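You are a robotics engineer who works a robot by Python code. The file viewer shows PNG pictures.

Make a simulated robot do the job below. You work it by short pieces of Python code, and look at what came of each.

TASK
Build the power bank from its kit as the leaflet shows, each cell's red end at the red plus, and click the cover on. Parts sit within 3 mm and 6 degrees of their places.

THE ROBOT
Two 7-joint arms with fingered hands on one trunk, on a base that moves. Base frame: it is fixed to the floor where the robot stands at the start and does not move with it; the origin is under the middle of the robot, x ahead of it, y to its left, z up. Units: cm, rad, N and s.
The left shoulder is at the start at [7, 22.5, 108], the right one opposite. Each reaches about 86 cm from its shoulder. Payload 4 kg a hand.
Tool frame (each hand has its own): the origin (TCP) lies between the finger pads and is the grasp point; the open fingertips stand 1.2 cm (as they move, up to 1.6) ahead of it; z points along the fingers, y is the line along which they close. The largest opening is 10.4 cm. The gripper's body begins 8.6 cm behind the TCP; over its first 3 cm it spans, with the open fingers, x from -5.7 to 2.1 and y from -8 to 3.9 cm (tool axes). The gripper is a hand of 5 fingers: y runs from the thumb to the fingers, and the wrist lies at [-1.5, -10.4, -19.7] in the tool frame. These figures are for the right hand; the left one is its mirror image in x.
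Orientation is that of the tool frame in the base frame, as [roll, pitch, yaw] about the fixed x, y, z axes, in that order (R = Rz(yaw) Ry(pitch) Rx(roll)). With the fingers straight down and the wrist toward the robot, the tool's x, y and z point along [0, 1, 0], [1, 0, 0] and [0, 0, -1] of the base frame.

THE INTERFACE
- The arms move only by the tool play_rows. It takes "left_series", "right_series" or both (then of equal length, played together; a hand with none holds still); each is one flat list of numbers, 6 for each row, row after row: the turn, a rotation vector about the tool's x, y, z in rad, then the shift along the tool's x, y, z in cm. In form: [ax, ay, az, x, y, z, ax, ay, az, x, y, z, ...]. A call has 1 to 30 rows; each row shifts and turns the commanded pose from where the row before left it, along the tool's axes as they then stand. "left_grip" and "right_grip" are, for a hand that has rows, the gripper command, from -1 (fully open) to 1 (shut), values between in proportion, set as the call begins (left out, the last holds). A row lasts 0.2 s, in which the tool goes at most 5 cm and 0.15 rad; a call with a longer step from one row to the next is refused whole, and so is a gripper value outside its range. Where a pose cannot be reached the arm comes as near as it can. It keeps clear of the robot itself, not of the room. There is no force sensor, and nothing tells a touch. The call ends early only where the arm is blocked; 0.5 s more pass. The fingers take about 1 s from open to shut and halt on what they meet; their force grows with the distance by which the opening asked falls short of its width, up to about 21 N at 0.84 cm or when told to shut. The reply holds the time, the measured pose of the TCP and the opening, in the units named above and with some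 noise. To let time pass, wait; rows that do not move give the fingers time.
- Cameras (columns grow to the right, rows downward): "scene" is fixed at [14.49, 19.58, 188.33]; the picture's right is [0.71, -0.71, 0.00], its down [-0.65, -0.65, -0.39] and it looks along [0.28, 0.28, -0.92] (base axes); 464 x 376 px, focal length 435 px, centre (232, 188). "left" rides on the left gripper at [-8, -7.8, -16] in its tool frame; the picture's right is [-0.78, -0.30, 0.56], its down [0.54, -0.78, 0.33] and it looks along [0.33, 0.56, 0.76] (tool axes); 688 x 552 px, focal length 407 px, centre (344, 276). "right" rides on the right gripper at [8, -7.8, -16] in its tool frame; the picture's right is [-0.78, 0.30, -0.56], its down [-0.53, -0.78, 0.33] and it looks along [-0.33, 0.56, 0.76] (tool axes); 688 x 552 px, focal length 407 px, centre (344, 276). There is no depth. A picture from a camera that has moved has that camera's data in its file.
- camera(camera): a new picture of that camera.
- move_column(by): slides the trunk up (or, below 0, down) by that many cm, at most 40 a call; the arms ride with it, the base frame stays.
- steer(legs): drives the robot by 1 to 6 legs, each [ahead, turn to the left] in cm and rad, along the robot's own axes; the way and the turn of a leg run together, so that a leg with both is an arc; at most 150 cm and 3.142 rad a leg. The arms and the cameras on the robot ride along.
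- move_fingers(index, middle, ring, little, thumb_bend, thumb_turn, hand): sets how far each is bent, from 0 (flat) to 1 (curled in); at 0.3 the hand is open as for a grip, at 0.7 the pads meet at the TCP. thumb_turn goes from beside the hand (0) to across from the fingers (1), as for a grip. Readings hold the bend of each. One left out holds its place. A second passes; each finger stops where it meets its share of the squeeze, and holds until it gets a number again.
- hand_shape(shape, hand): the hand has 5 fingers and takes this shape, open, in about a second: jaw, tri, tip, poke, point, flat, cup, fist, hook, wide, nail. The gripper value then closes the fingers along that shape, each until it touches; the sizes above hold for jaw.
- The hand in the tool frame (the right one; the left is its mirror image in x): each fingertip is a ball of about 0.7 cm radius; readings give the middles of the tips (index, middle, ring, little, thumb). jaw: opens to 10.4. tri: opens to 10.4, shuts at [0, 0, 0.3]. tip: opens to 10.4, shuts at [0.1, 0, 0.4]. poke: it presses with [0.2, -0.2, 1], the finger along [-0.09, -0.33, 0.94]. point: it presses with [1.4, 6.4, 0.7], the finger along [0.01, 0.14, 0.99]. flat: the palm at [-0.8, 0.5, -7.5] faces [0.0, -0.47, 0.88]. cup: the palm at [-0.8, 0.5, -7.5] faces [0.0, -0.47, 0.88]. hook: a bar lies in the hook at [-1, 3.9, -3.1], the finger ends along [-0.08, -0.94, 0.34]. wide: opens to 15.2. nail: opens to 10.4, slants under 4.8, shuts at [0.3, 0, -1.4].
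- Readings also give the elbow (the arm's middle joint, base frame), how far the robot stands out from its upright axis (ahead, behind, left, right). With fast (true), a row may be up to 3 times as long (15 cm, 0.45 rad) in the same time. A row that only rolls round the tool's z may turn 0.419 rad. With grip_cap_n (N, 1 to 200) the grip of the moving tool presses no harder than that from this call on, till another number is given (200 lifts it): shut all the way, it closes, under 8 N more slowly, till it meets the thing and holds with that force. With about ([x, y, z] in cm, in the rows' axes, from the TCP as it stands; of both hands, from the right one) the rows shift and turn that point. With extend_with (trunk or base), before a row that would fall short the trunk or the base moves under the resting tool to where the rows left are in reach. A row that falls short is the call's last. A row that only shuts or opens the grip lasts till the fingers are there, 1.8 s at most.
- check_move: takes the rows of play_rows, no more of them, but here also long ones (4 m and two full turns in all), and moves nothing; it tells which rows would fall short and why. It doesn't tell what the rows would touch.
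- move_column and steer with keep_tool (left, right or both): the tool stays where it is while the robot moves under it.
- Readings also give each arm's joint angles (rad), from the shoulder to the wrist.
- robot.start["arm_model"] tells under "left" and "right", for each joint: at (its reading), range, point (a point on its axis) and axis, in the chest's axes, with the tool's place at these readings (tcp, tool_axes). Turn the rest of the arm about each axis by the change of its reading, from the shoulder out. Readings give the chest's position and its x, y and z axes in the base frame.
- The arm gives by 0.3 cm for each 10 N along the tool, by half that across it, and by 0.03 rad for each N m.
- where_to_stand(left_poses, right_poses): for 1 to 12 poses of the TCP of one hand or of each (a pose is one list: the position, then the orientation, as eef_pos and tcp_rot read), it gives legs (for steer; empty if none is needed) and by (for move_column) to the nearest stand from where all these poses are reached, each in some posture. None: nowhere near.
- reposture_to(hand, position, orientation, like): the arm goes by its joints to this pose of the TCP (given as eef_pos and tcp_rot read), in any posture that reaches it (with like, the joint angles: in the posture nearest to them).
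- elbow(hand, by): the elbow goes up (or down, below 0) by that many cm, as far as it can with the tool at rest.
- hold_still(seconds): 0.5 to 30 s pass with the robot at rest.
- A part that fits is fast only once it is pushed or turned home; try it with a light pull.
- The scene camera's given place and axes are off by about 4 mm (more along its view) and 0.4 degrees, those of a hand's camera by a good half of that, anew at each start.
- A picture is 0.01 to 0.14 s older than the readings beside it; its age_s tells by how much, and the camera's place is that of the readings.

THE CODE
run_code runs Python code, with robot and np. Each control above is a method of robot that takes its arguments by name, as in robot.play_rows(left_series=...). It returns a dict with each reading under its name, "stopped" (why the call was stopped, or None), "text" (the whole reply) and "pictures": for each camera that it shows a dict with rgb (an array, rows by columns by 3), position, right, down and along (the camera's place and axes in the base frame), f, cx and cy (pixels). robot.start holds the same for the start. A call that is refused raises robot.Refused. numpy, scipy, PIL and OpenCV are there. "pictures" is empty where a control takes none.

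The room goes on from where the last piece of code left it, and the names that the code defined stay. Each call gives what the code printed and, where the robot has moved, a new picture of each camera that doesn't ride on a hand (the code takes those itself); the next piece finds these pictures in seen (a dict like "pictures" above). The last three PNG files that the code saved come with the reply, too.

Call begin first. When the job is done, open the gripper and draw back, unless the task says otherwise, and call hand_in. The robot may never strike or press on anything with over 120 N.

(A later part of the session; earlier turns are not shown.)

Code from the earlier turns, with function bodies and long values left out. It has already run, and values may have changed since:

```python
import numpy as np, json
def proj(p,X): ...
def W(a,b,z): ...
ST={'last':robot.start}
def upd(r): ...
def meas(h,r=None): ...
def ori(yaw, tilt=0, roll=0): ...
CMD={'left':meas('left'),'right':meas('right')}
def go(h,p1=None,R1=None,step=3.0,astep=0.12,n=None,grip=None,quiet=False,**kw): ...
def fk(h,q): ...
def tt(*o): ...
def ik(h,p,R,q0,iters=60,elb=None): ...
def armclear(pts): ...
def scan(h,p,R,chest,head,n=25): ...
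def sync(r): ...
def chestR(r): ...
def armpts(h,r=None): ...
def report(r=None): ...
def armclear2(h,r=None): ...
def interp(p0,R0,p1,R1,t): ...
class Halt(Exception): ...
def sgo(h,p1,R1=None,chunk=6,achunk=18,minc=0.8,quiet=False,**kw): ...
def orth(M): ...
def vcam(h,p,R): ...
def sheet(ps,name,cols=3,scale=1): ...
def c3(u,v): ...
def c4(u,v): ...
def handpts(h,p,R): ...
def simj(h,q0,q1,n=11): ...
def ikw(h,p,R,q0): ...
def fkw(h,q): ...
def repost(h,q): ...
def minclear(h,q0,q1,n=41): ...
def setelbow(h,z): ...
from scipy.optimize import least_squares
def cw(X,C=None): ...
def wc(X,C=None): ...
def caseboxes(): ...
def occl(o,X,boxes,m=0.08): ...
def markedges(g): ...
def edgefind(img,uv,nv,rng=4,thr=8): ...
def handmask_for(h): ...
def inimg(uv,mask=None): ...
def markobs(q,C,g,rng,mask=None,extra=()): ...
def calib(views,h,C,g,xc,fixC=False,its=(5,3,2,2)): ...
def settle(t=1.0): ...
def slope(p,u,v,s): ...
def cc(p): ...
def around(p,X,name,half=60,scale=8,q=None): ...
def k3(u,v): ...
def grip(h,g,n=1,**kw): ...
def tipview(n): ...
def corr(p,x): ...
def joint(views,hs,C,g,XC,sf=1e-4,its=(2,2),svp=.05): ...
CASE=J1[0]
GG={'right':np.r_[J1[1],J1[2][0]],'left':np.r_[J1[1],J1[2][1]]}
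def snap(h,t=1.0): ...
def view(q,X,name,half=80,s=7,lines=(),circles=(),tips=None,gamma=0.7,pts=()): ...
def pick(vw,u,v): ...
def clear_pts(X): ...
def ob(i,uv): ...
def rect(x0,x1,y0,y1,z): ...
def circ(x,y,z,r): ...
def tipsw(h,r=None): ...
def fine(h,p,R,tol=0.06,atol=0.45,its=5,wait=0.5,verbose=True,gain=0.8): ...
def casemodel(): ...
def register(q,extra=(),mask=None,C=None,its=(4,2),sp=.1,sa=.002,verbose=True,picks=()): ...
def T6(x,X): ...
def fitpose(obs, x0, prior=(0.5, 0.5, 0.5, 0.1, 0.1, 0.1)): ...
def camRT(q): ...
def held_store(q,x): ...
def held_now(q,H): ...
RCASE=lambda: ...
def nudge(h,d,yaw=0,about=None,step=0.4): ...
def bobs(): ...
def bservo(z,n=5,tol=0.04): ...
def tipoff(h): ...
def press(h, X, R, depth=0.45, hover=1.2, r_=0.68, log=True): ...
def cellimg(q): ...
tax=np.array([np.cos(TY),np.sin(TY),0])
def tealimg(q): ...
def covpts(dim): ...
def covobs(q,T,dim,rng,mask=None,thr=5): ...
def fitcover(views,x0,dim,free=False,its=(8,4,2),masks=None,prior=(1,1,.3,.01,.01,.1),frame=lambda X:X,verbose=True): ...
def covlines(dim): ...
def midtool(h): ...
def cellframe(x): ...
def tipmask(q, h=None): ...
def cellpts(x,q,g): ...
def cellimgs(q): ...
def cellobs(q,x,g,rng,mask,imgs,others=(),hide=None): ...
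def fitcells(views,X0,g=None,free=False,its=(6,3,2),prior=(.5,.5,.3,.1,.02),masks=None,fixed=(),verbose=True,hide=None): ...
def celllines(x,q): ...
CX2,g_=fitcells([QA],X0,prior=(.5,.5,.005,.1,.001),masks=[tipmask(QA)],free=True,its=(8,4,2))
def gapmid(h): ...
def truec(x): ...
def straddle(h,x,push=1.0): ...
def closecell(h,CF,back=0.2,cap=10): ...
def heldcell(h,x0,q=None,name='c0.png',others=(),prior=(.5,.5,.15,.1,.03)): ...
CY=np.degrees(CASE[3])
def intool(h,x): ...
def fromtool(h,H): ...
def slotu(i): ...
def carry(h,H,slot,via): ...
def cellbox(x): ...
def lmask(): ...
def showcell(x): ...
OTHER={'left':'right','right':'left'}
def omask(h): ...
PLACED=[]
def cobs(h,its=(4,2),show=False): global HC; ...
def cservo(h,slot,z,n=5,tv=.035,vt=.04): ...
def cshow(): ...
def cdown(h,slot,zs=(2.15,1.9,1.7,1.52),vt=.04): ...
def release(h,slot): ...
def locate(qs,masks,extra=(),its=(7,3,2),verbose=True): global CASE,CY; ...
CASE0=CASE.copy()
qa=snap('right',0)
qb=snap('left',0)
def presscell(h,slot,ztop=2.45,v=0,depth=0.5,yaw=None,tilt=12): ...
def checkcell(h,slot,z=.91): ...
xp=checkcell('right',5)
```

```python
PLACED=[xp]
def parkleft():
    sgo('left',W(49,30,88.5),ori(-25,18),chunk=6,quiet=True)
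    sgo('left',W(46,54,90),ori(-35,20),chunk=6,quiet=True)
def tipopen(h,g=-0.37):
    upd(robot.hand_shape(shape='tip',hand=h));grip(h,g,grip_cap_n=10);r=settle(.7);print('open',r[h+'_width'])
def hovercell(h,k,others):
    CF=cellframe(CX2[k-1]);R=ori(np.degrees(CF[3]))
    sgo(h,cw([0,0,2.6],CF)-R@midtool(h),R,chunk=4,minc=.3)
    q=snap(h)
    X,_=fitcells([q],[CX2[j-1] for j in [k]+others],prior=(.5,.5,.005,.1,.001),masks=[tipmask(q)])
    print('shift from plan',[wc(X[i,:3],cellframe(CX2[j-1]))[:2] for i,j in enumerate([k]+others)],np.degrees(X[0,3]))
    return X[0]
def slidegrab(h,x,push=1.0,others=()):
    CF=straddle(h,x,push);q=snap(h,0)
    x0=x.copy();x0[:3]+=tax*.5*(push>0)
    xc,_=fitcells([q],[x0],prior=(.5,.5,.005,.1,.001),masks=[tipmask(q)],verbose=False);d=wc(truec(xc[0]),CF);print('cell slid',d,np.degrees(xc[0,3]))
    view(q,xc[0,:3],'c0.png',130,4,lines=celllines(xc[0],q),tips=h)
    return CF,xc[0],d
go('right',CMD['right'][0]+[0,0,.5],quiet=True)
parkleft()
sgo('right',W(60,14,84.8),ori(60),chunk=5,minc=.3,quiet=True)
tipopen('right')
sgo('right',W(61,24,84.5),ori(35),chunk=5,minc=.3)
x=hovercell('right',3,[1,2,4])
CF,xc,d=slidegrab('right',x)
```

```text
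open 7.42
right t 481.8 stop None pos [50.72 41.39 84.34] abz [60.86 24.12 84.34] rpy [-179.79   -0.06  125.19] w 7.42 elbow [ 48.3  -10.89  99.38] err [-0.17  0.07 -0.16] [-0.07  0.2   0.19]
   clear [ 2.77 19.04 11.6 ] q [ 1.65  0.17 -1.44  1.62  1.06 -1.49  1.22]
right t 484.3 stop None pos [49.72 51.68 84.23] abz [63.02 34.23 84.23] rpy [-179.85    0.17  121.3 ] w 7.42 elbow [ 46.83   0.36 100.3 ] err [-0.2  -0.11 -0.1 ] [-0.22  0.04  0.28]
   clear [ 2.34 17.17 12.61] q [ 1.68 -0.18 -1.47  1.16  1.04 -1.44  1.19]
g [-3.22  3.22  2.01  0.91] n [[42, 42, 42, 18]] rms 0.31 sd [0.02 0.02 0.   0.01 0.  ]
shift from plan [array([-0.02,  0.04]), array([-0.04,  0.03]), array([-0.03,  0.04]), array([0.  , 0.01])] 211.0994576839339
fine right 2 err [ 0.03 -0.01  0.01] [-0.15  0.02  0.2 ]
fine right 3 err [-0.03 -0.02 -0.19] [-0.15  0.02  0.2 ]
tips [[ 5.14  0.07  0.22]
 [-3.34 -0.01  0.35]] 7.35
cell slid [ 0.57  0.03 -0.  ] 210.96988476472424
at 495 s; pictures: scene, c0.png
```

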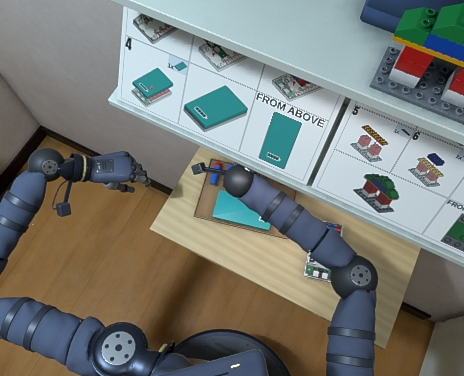

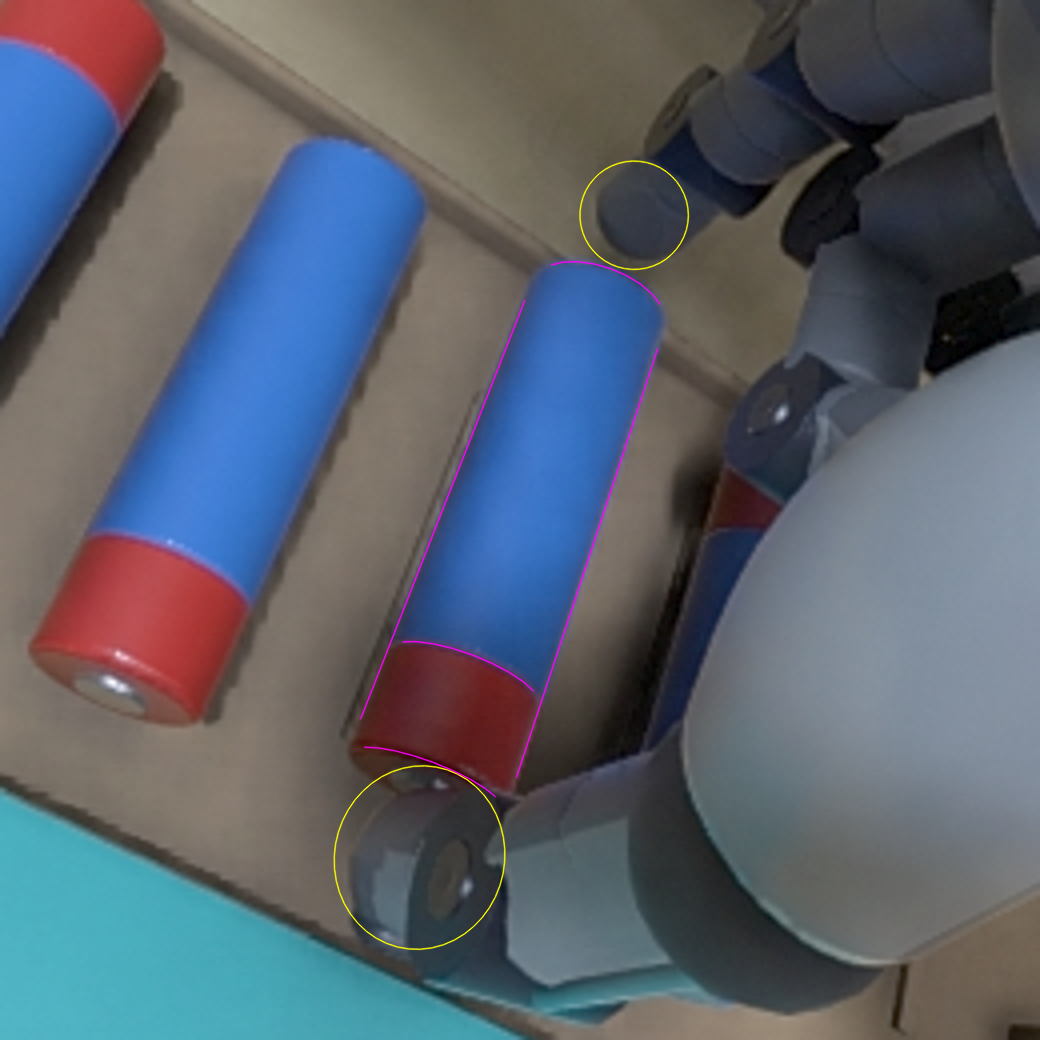

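```python
def settip(h,CF,z=.5):
    for i in range(4):
        t=wc(tipsw(h),CF).mean(0)
        if abs(t[2]-z)<.08 and abs(t[1])<.1: break
        go(h,CMD[h][0]+cw([0,-t[1]*.8,(z-t[2])*.8],CF)-CF[:3],quiet=True,step=.3);settle(.5)
    print('tips',wc(tipsw(h),CF))
def nominalheld(h,CF,x):
    # the cell as it lay, centred between the fingertips
    p,R=meas(h);t=tipsw(h).mean(0);a=np.array([np.cos(CF[3]),np.sin(CF[3]),0]);c=x[:3]+a*((t-x[:3])@a+.055)
    return intool(h,np.r_[c,x[3],0])
def grab(h,CF,x,back=.2):
    settip(h,CF);p,R=CMD[h];a=np.array([np.cos(CF[3]),np.sin(CF[3]),0])
    if back: go(h,p-a*back,R,n=1,quiet=True)
    grip(h,1,grip_cap_n=10);r=settle(.8);H=nominalheld(h,CF,x);print('closed',r[h+'_width'],wc(tipsw(h),CF),H)
    go(h,CMD[h][0]+[0,0,0.7],step=.3,quiet=True);r=settle(.5);print('lifted',r[h+'_width'])
    q=snap(h,0);x0=fromtool(h,H);view(q,x0[:3],'c0.png',130,4,lines=celllines(x0,q),tips=h)
    if not 5.6<r[h+'_width']<6.7: raise Halt('bad grip')
    return H
HC=grab('right',CF,xc)
carry('right',HC,4,[(W(61,24,84.4),45),(W(60,15,84.4),80)])
```

```text
tips [[ 5.03  0.04  0.48]
 [-3.45 -0.05  0.61]]
closed 6.13 [[ 4.29 -0.08  0.77]
 [-3.02 -0.04  0.84]] (array([0.01, 0.09, 1.12]), array([ 0.01, -1.  ,  0.  ]))
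lifted 6.13
right t 512.8 stop None pos [54.03 25.31 84.55] abz [59.15  7.79 84.55] rpy [-179.85   -0.23 -148.34] w 6.12 elbow [ 44.93 -25.49  94.98] err [-0.07  0.02  0.08] [-0.25  0.12 -0.  ]
   clear [2.42 7.25 9.74] q [ 1.5   0.62 -1.22  1.54  1.97 -1.43 -0.8 ]
at 513 s; pictures: scene, c0.png
```

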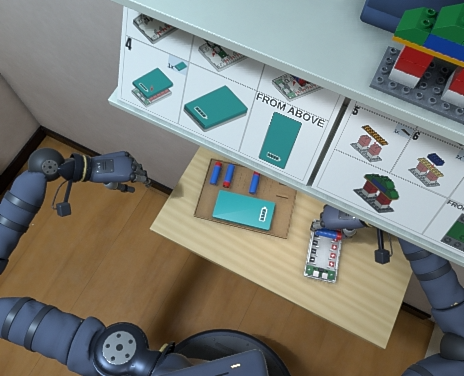

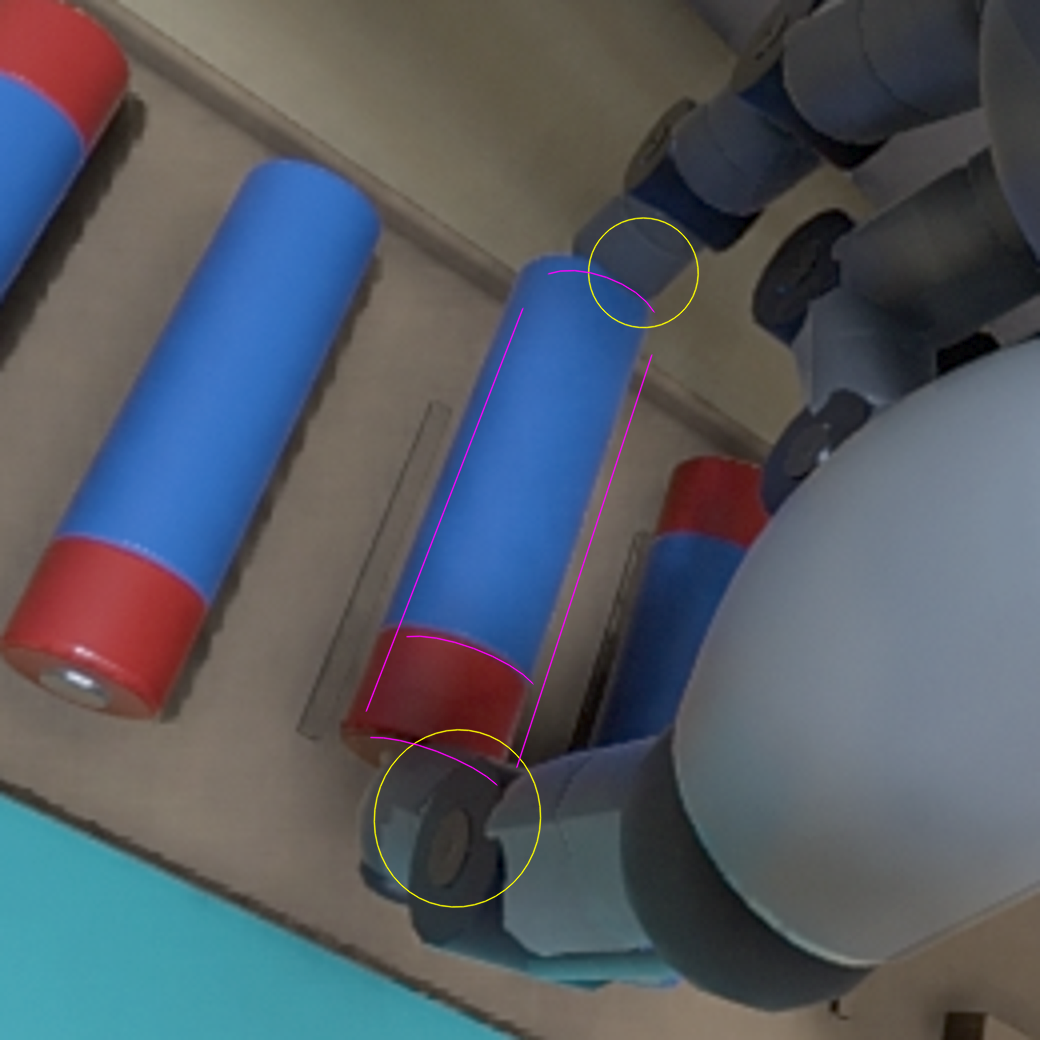

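```python
def observe_left(u=-3):
    sgo('left',W(48,32,88.5),ori(-25,18),chunk=8,quiet=True)
    sgo('left',cw([u,12,5]),ori(0,12),chunk=8,quiet=True)
nudge('right',[0,0,-.3])
observe_left(-2.5);print(ST['last']['right_width'])
c,yaw,x=cobs('right',its=(8,4,2),show=True);cshow()
```

```text
6.12
reg right 135 rms 0.38 shift px [1.4  0.61] x [-0.07 -0.    0.05] [ 1.36 -0.67 -0.21]
reg left 102 rms 0.37 shift px [-1.74  1.07] x [ 0.07 -0.04 -0.03] [ 0.39  0.31 -0.03]
g [-3.22  3.22  2.01  0.91] n [[26], [30]] rms 0.62 sd [0.01 0.01 0.02 0.01 0.01]
cell [ 2.1  -0.02  2.83] yaw -0.55 pitch -0.23 in tool [0.14 0.15 1.02] w 6.12
at 519 s; pictures: scene, c0.png, c1.png
```

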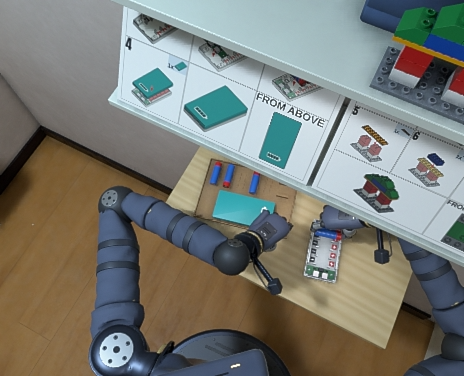

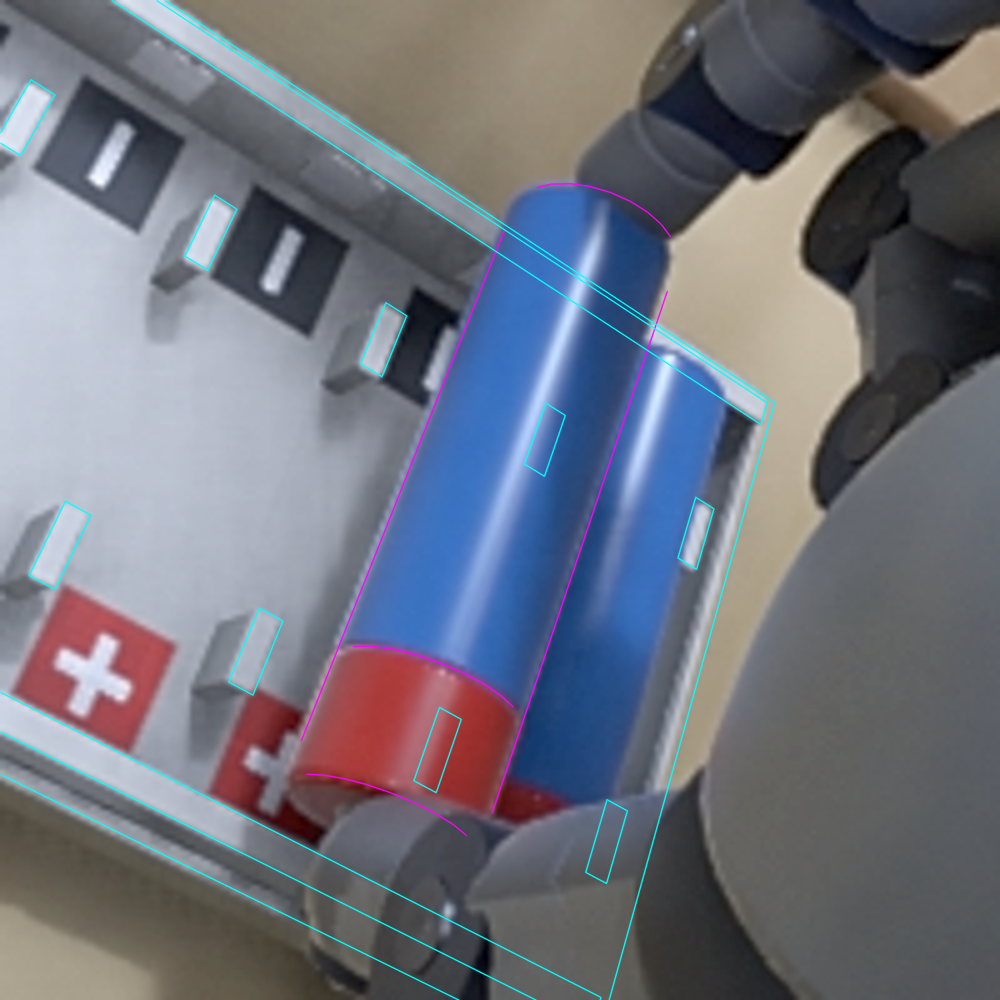

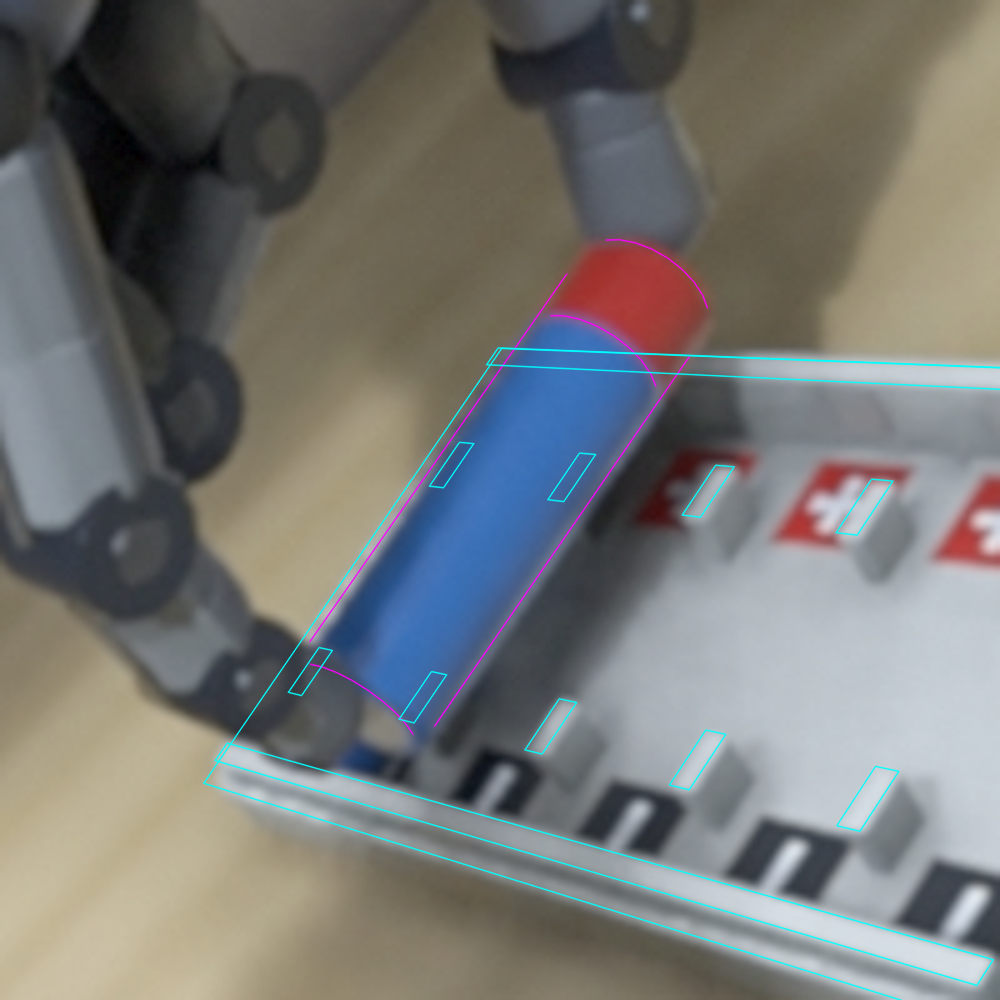

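```python
cservo('right',4,2.4)
cdown('right',4,zs=(2.15,1.9,1.7,1.52));cshow()
```

```text
cell [ 2.09 -0.03  2.82] yaw -0.59 pitch -0.18 in tool [0.16 0.14 1.01] w 6.12
cell [2.22 0.07 2.44] yaw -0.07 pitch -0.41 in tool [0.08 0.01 0.9 ] w 6.12
cell [2.17 0.04 2.12] yaw -0.18 pitch -0.68 in tool [0.11 0.1  0.93] w 6.12
cell [2.21 0.04 1.89] yaw -0.02 pitch -0.27 in tool [ 0.13 -0.    0.88] w 6.12
cell [2.24 0.06 1.69] yaw 0.16 pitch 0.08 in tool [0.   0.02 0.93] w 6.12
cell [2.22 0.07 1.65] yaw 0.31 pitch -0.18 in tool [0.14 0.17 0.87] w 6.12
tips [[ 2.45  3.59  2.15]
 [ 2.43 -3.72  2.25]]
at 526 s; pictures: scene, c0.png, c1.png
```

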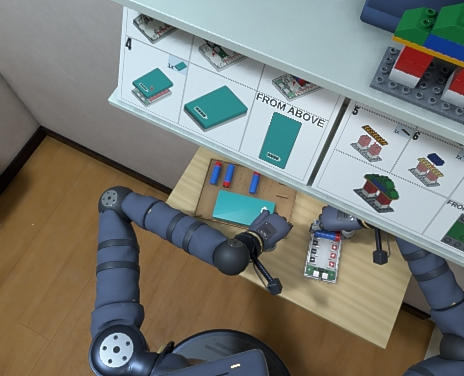

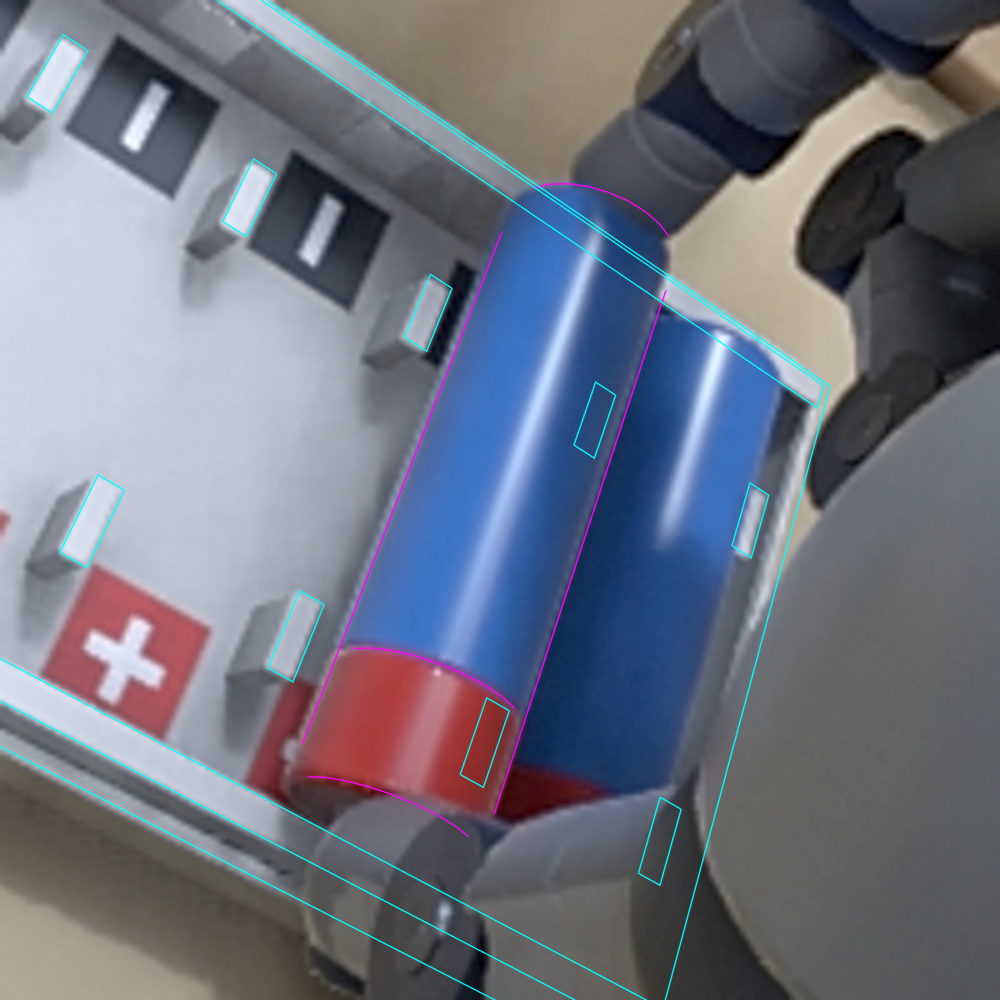

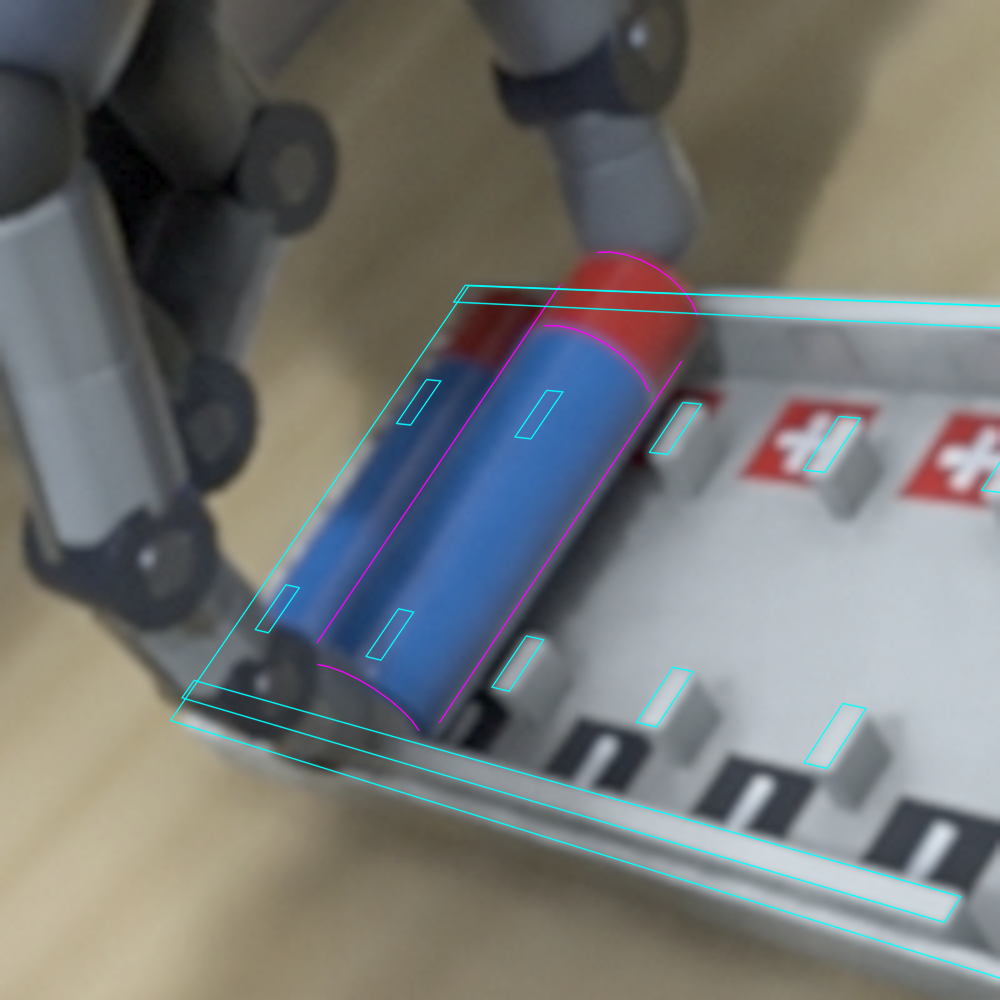

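```python
def placedw(): return [np.r_[cw([slotu(s),.06,.88]),np.radians(CY-90),0] for s in DONE]
DONE=[5]
def letgo(h,slot):
    global PLACED
    r=grip(h,-0.37);r=settle(.8);print('open',r[h+'_width'])
    go(h,CMD[h][0]+[0,0,1.9],step=.5,quiet=True)
    x=checkcell(h,slot,z=1.5);PLACED=placedw();return x
def presshome(h,slot,x):
    upd(robot.hand_shape(shape='poke',hand=h));settle(1)
    z=wc(x[:3])[2]+.92
    presscell(h,slot,ztop=z,v=-0.3,depth=.6)
    x=checkcell(h,slot,z=1.0)
    for i in range(3):
        zc=wc(x[:3])[2];dz=2.2*np.sin(x[4])
        if zc+abs(dz)<1.0: break
        presscell(h,slot,ztop=zc+abs(dz)+.92,v=-1.9*np.sign(dz) if abs(dz)>.05 else 0,depth=.7)
        x=checkcell(h,slot,z=.91)
    return x
x=letgo('right',4)
c=wc(x[:3])
if abs(c[0]-slotu(4))<.2 and c[2]<1.75 and abs(np.degrees(x[4]))<7: x=presshome('right',4,x)
```

```text
open 7.19
case moved [0.03 0.03] -0.11 n [131, 90] total [ 0.14 -0.1 ] -0.18
g [-3.22  3.22  2.01  0.91] n [[27], [27]] rms 0.69 sd [0.01 0.01 0.02 0.01 0.01]
cell in case [2.23 0.06 1.65] yaw 0.46 pitch 0.34
cmd 2.57 tip [ 2.05 -0.37  2.62] give 0.05
cmd 2.37 tip [ 2.2  -0.5   2.46] give 0.16
cmd 2.17 tip [ 2.11 -0.47  2.29] give 0.19
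cmd 1.97 tip [ 2.24 -0.41  2.19] give 0.29
cmd 1.77 tip [ 2.21 -0.58  1.93] give 0.21
cmd 1.57 tip [ 2.26 -0.57  1.72] give 0.20
cmd 1.37 tip [ 2.3  -0.3   1.76] give 0.40
case moved [0.19 0.29] 0.03 n [117, 88] total [0.16 0.24] -0.15
g [-3.22  3.22  2.01  0.91] n [[28], [20]] rms 0.69 sd [0.01 0.01 0.02 0.01 0.01]
cell in case [2.31 0.08 0.93] yaw -0.5 pitch 0.15
at 550 s; pictures: scene, c0.png, c1.png
```

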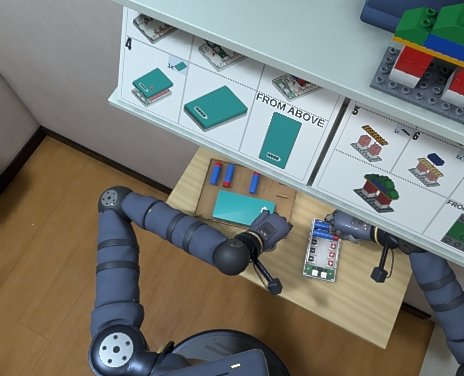

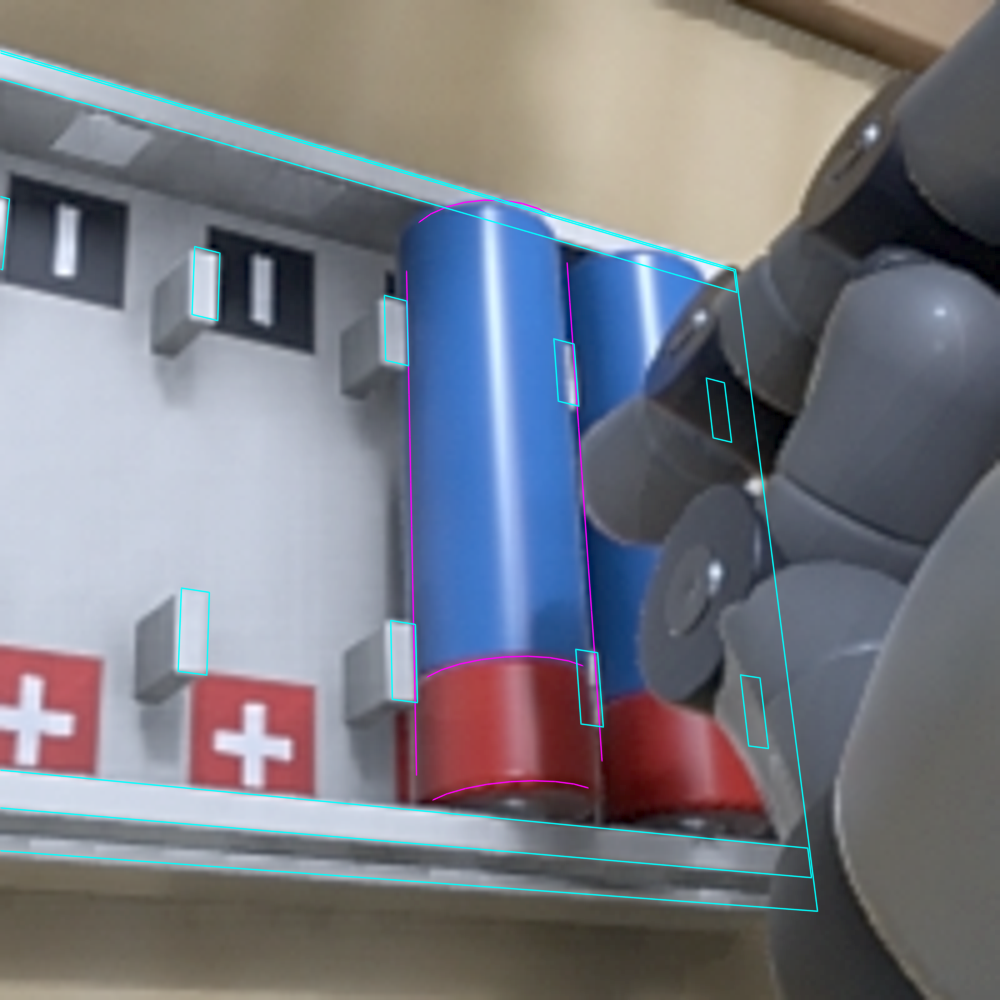

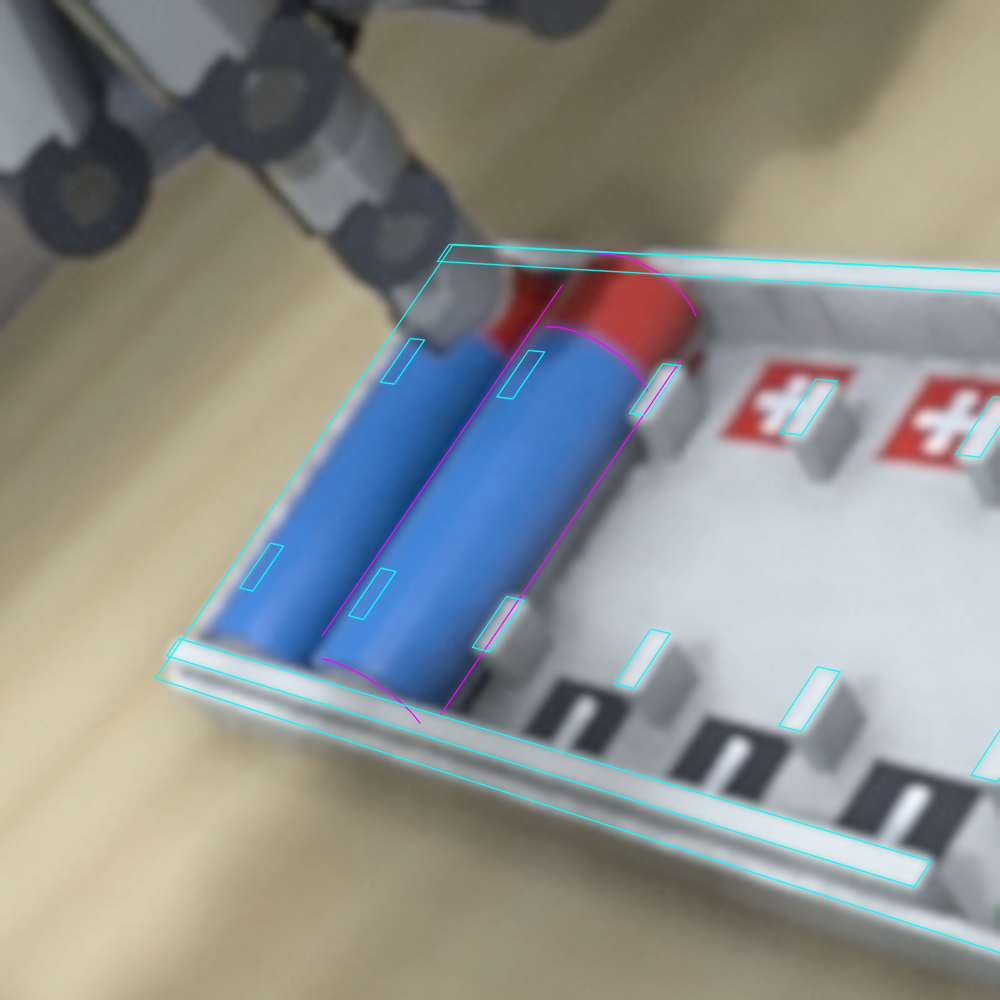

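```python
DONE=[5,4];PLACED=placedw()
go('right',CMD['right'][0]+[0,0,.5],quiet=True)
parkleft();sgo('left',W(44,60,90),quiet=True)
sgo('right',W(60,14,84.8),ori(60),chunk=5,minc=.3,quiet=True)
tipopen('right')
sgo('right',W(60,28,84.5),ori(35),chunk=5,minc=.3)
x=hovercell('right',2,[1])
CF,xc,d=slidegrab('right',x)
```

```text
open 7.38
right t 568.0 stop None pos [48.58 44.65 84.41] abz [59.81 27.87 84.41] rpy [-179.79    0.06  125.19] w 7.38 elbow [ 48.62  -7.45 100.03] err [-0.15 -0.18 -0.09] [-0.17  0.14  0.19]
   clear [ 3.06 19.89 11.98] q [ 1.67  0.06 -1.45  1.54  1.06 -1.49  1.25]
right t 570.5 stop None pos [47.97 54.79 84.25] abz [62.29 37.72 84.25] rpy [-179.85    0.06  121.24] w 7.38 elbow [ 45.31   3.87 100.51] err [-0.02 -0.09 -0.13] [-0.13  0.1   0.27]
   clear [ 2.65 17.86 12.67] q [ 1.7  -0.29 -1.49  1.03  1.06 -1.42  1.18]
g [-3.22  3.22  2.01  0.91] n [[42, 42]] rms 0.31 sd [0.01 0.01 0.   0.01 0.  ]
shift from plan [array([0.03, 0.1 ]), array([0.03, 0.11])] 211.0817983170944
fine right 1 err [-0.01 -0.05 -0.  ] [-0.02  0.03  0.1 ]
fine right 2 err [ 0.02 -0.04 -0.01] [0.07 0.   0.1 ]
tips [[ 5.21 -0.05  0.43]
 [-3.53  0.04  0.6 ]] 7.38
cell slid [ 0.54 -0.02 -0.  ] 210.38565513368536
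at 580 s; pictures: scene, c0.png
```

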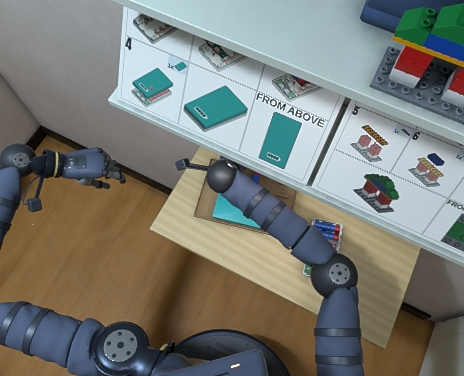

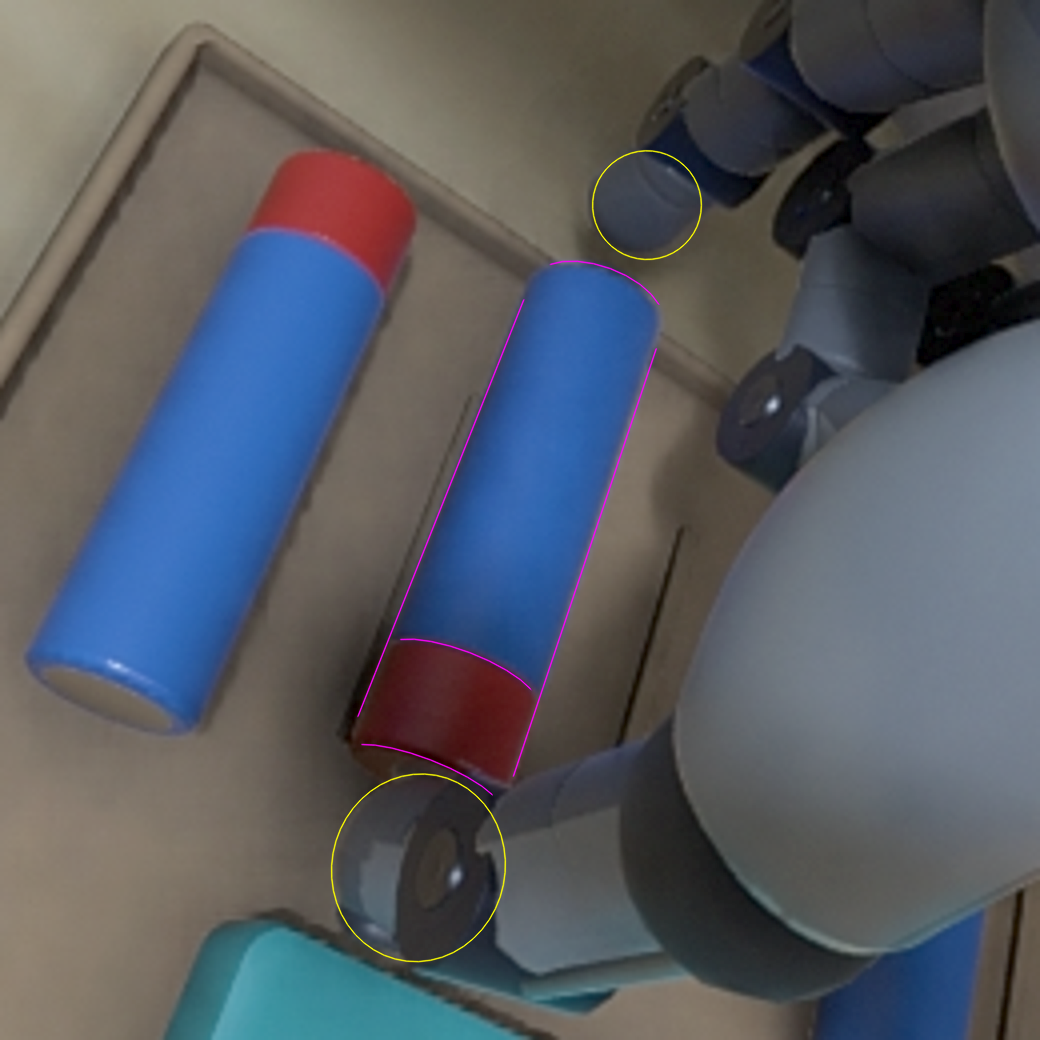

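```python
def settip(h,CF,z=.45):
    for i in range(4):
        t=wc(tipsw(h),CF).mean(0)
        if abs(t[2]-z)<.1 and abs(t[1])<.1: break
        go(h,CMD[h][0]+cw([0,-t[1]*.8,(z-t[2])*.7],CF)-CF[:3],quiet=True,step=.3);settle(.5)
    print('tips',wc(tipsw(h),CF))
HC=grab('right',CF,xc,back=.15)
carry('right',HC,3,[(W(60,26,84.4),45),(W(59,15,84.4),80)])
nudge('right',[0,0,-.2])
observe_left(-4);print(ST['last']['right_width'])
c,yaw,x=cobs('right',its=(8,4,2),show=True);cshow()
```

```text
tips [[ 5.21 -0.05  0.43]
 [-3.53  0.04  0.6 ]]
closed 6.12 [[ 4.34  0.1   0.53]
 [-3.17  0.08  0.6 ]] (array([-0.11, -0.11,  0.88]), array([ 0.02, -1.  , -0.  ]))
lifted 6.12
right t 594.2 stop None pos [51.9  24.56 84.41] abz [56.9   7.72 84.41] rpy [ 179.68    0.17 -148.45] w 6.08 elbow [ 43.87 -26.33  94.15] err [-0.12 -0.06  0.18] [ 0.36  0.02 -0.03]
   clear [2.32 9.54 9.77] q [ 1.45  0.65 -1.17  1.65  1.94 -1.42 -0.74]
6.05
reg right 93 rms 0.38 shift px [ 0.95 -2.57] x [-0.05  0.12  0.03] [-0.56 -0.34  0.06]
reg left 78 rms 0.35 shift px [ 1.79 -0.28] x [-0.03 -0.02  0.13] [-0.27 -0.87  0.62]
g [-3.22  3.22  2.01  0.91] n [[28], [21]] rms 0.57 sd [0.01 0.01 0.02 0.01 0.01]
cell [0.12 0.2  2.96] yaw -1.14 pitch 0.77 in tool [-0.13 -0.02  0.9 ] w 6.05
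at 602 s; pictures: scene, c0.png, c1.png
```

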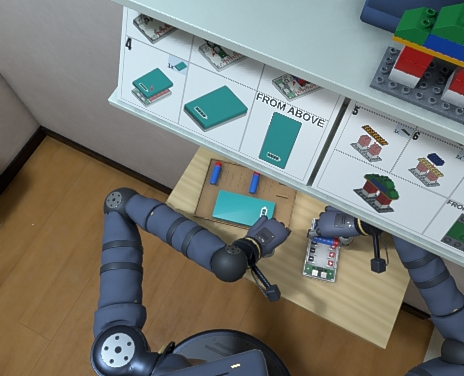

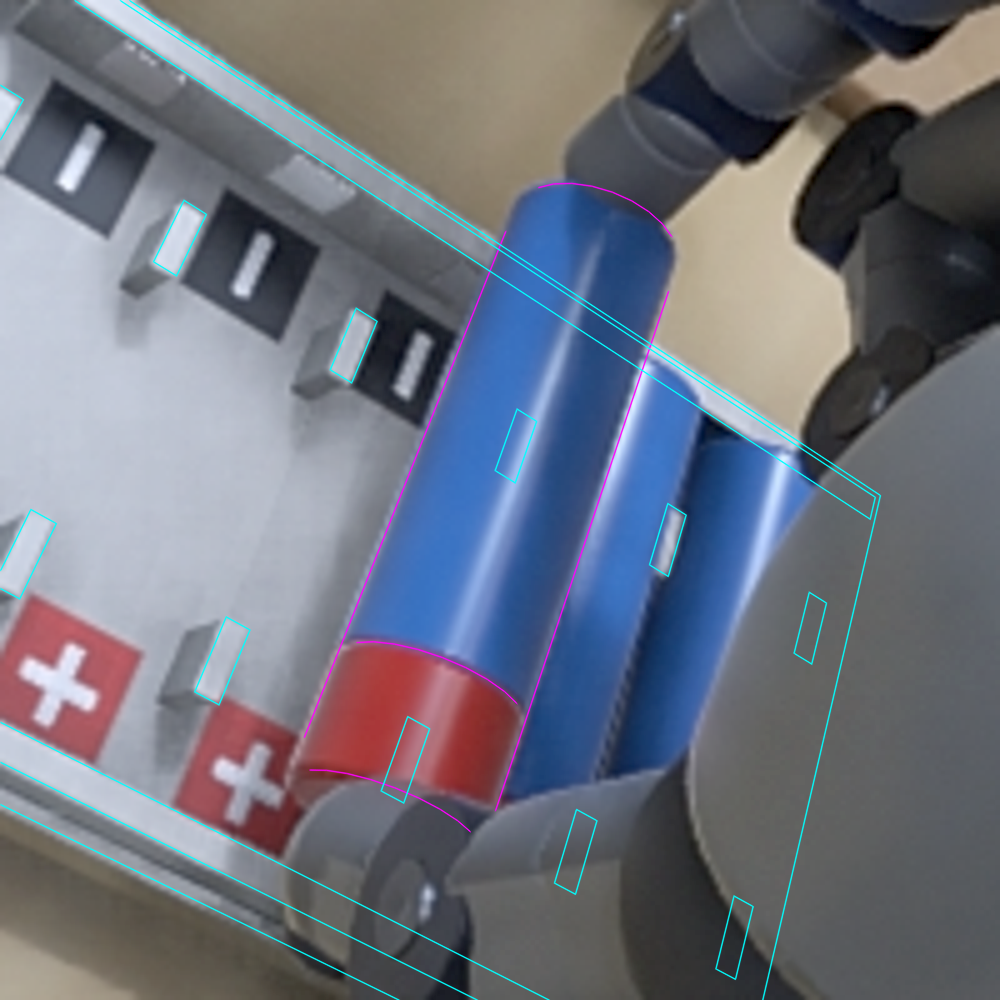

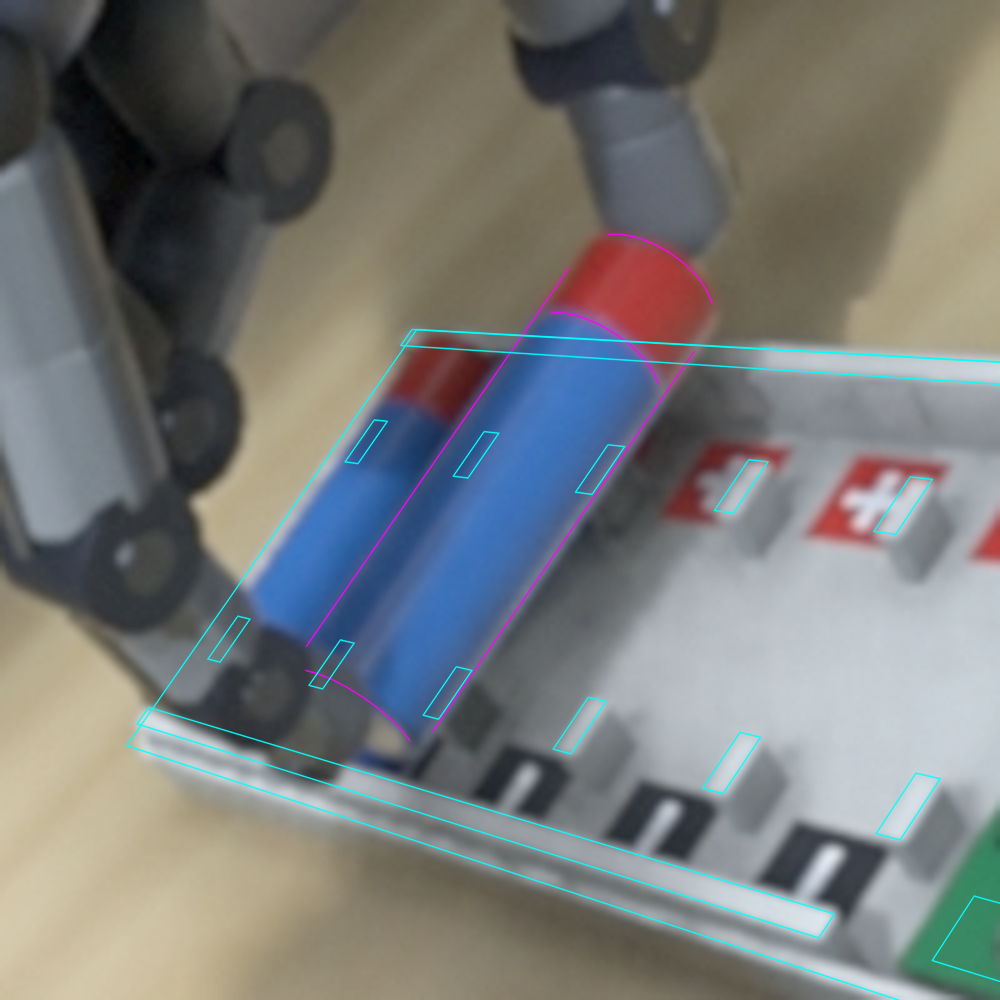

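```python
cservo('right',3,2.4)
cdown('right',3,zs=(2.15,1.9,1.7,1.52))
c=wc(ST['cq'][2][:3])
if c[2]<1.75 and abs(np.degrees(ST['cq'][2][4]))<2.5:
    x=letgo('right',3);c=wc(x[:3])
    if abs(c[0]-slotu(3))<.2 and c[2]<1.75 and abs(np.degrees(x[4]))<7: x=presshome('right',3,x)
else: cshow()
```

```text
cell [0.12 0.18 2.95] yaw -1.23 pitch 0.79 in tool [-0.13 -0.02  0.91] w 6.05
cell [0.05 0.04 2.4 ] yaw -0.29 pitch 0.27 in tool [-0.19 -0.11  0.9 ] w 6.05
cell [ 0.07 -0.02  2.16] yaw 0.55 pitch -0.01 in tool [-0.32 -0.02  0.85] w 5.95
cell [-0.01  0.03  1.93] yaw -0.06 pitch 0.29 in tool [-0.28 -0.05  1.07] w 5.95
cell [-0.03  0.06  1.67] yaw -0.11 pitch 0.39 in tool [-0.28 -0.03  0.84] w 5.95
cell [0.01 0.06 1.62] yaw -0.02 pitch 0.32 in tool [-0.27  0.01  0.8 ] w 5.92
tips [[-0.33  3.64  2.07]
 [-0.23 -3.88  2.15]]
open 7.16
case moved [-0.15  0.  ] -0.02 n [86, 60] total [0.02 0.16] -0.17
g [-3.22  3.22  2.01  0.91] n [[25], [29]] rms 0.71 sd [0.01 0.01 0.02 0.01 0.01]
cell in case [0.01 0.06 1.64] yaw -0.08 pitch 0.01
cmd 2.56 tip [ 0.2  -0.04  2.54] give 0.03
cmd 2.36 tip [ 0.   -0.51  2.35] give 0.03
cmd 2.16 tip [ 0.13 -0.47  2.33] give 0.18
cmd 1.96 tip [-0.03 -0.57  2.24] give 0.31
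cmd 1.76 tip [ 0.15 -0.24  2.2 ] give 0.43
cmd 1.56 tip [ 0.15 -0.36  1.96] give 0.39
cmd 1.36 tip [-0.07 -0.3   1.79] give 0.47
case moved [ 0.02 -0.04] -0.04 n [77, 60] total [0.06 0.14] -0.21
g [-3.22  3.22  2.01  0.91] n [[29], [25]] rms 0.74 sd [0.01 0.01 0.02 0.01 0.01]
cell in case [0.09 0.07 1.02] yaw -0.12 pitch 2.6
cmd 2.04 tip [ 0.4  -1.75  2.04] give 0.10
cmd 1.84 tip [ 0.33 -1.72  1.66] give -0.04
cmd 1.64 tip [ 0.25 -1.65  1.85] give 0.28
cmd 1.44 tip [ 0.07 -1.74  1.74] give 0.37
cmd 1.24 tip [ 0.15 -1.79  1.71] give 0.57
case moved [0.05 0.06] 0.05 n [74, 60] total [0.08 0.21] -0.15
g [-3.22  3.22  2.01  0.91] n [[27], [20]] rms 0.63 sd [0.01 0.01 0.02 0.01 0.01]
cell in case [0.07 0.07 0.88] yaw -1.07 pitch -0.09
at 651 s; pictures: scene, c0.png, c1.png
```

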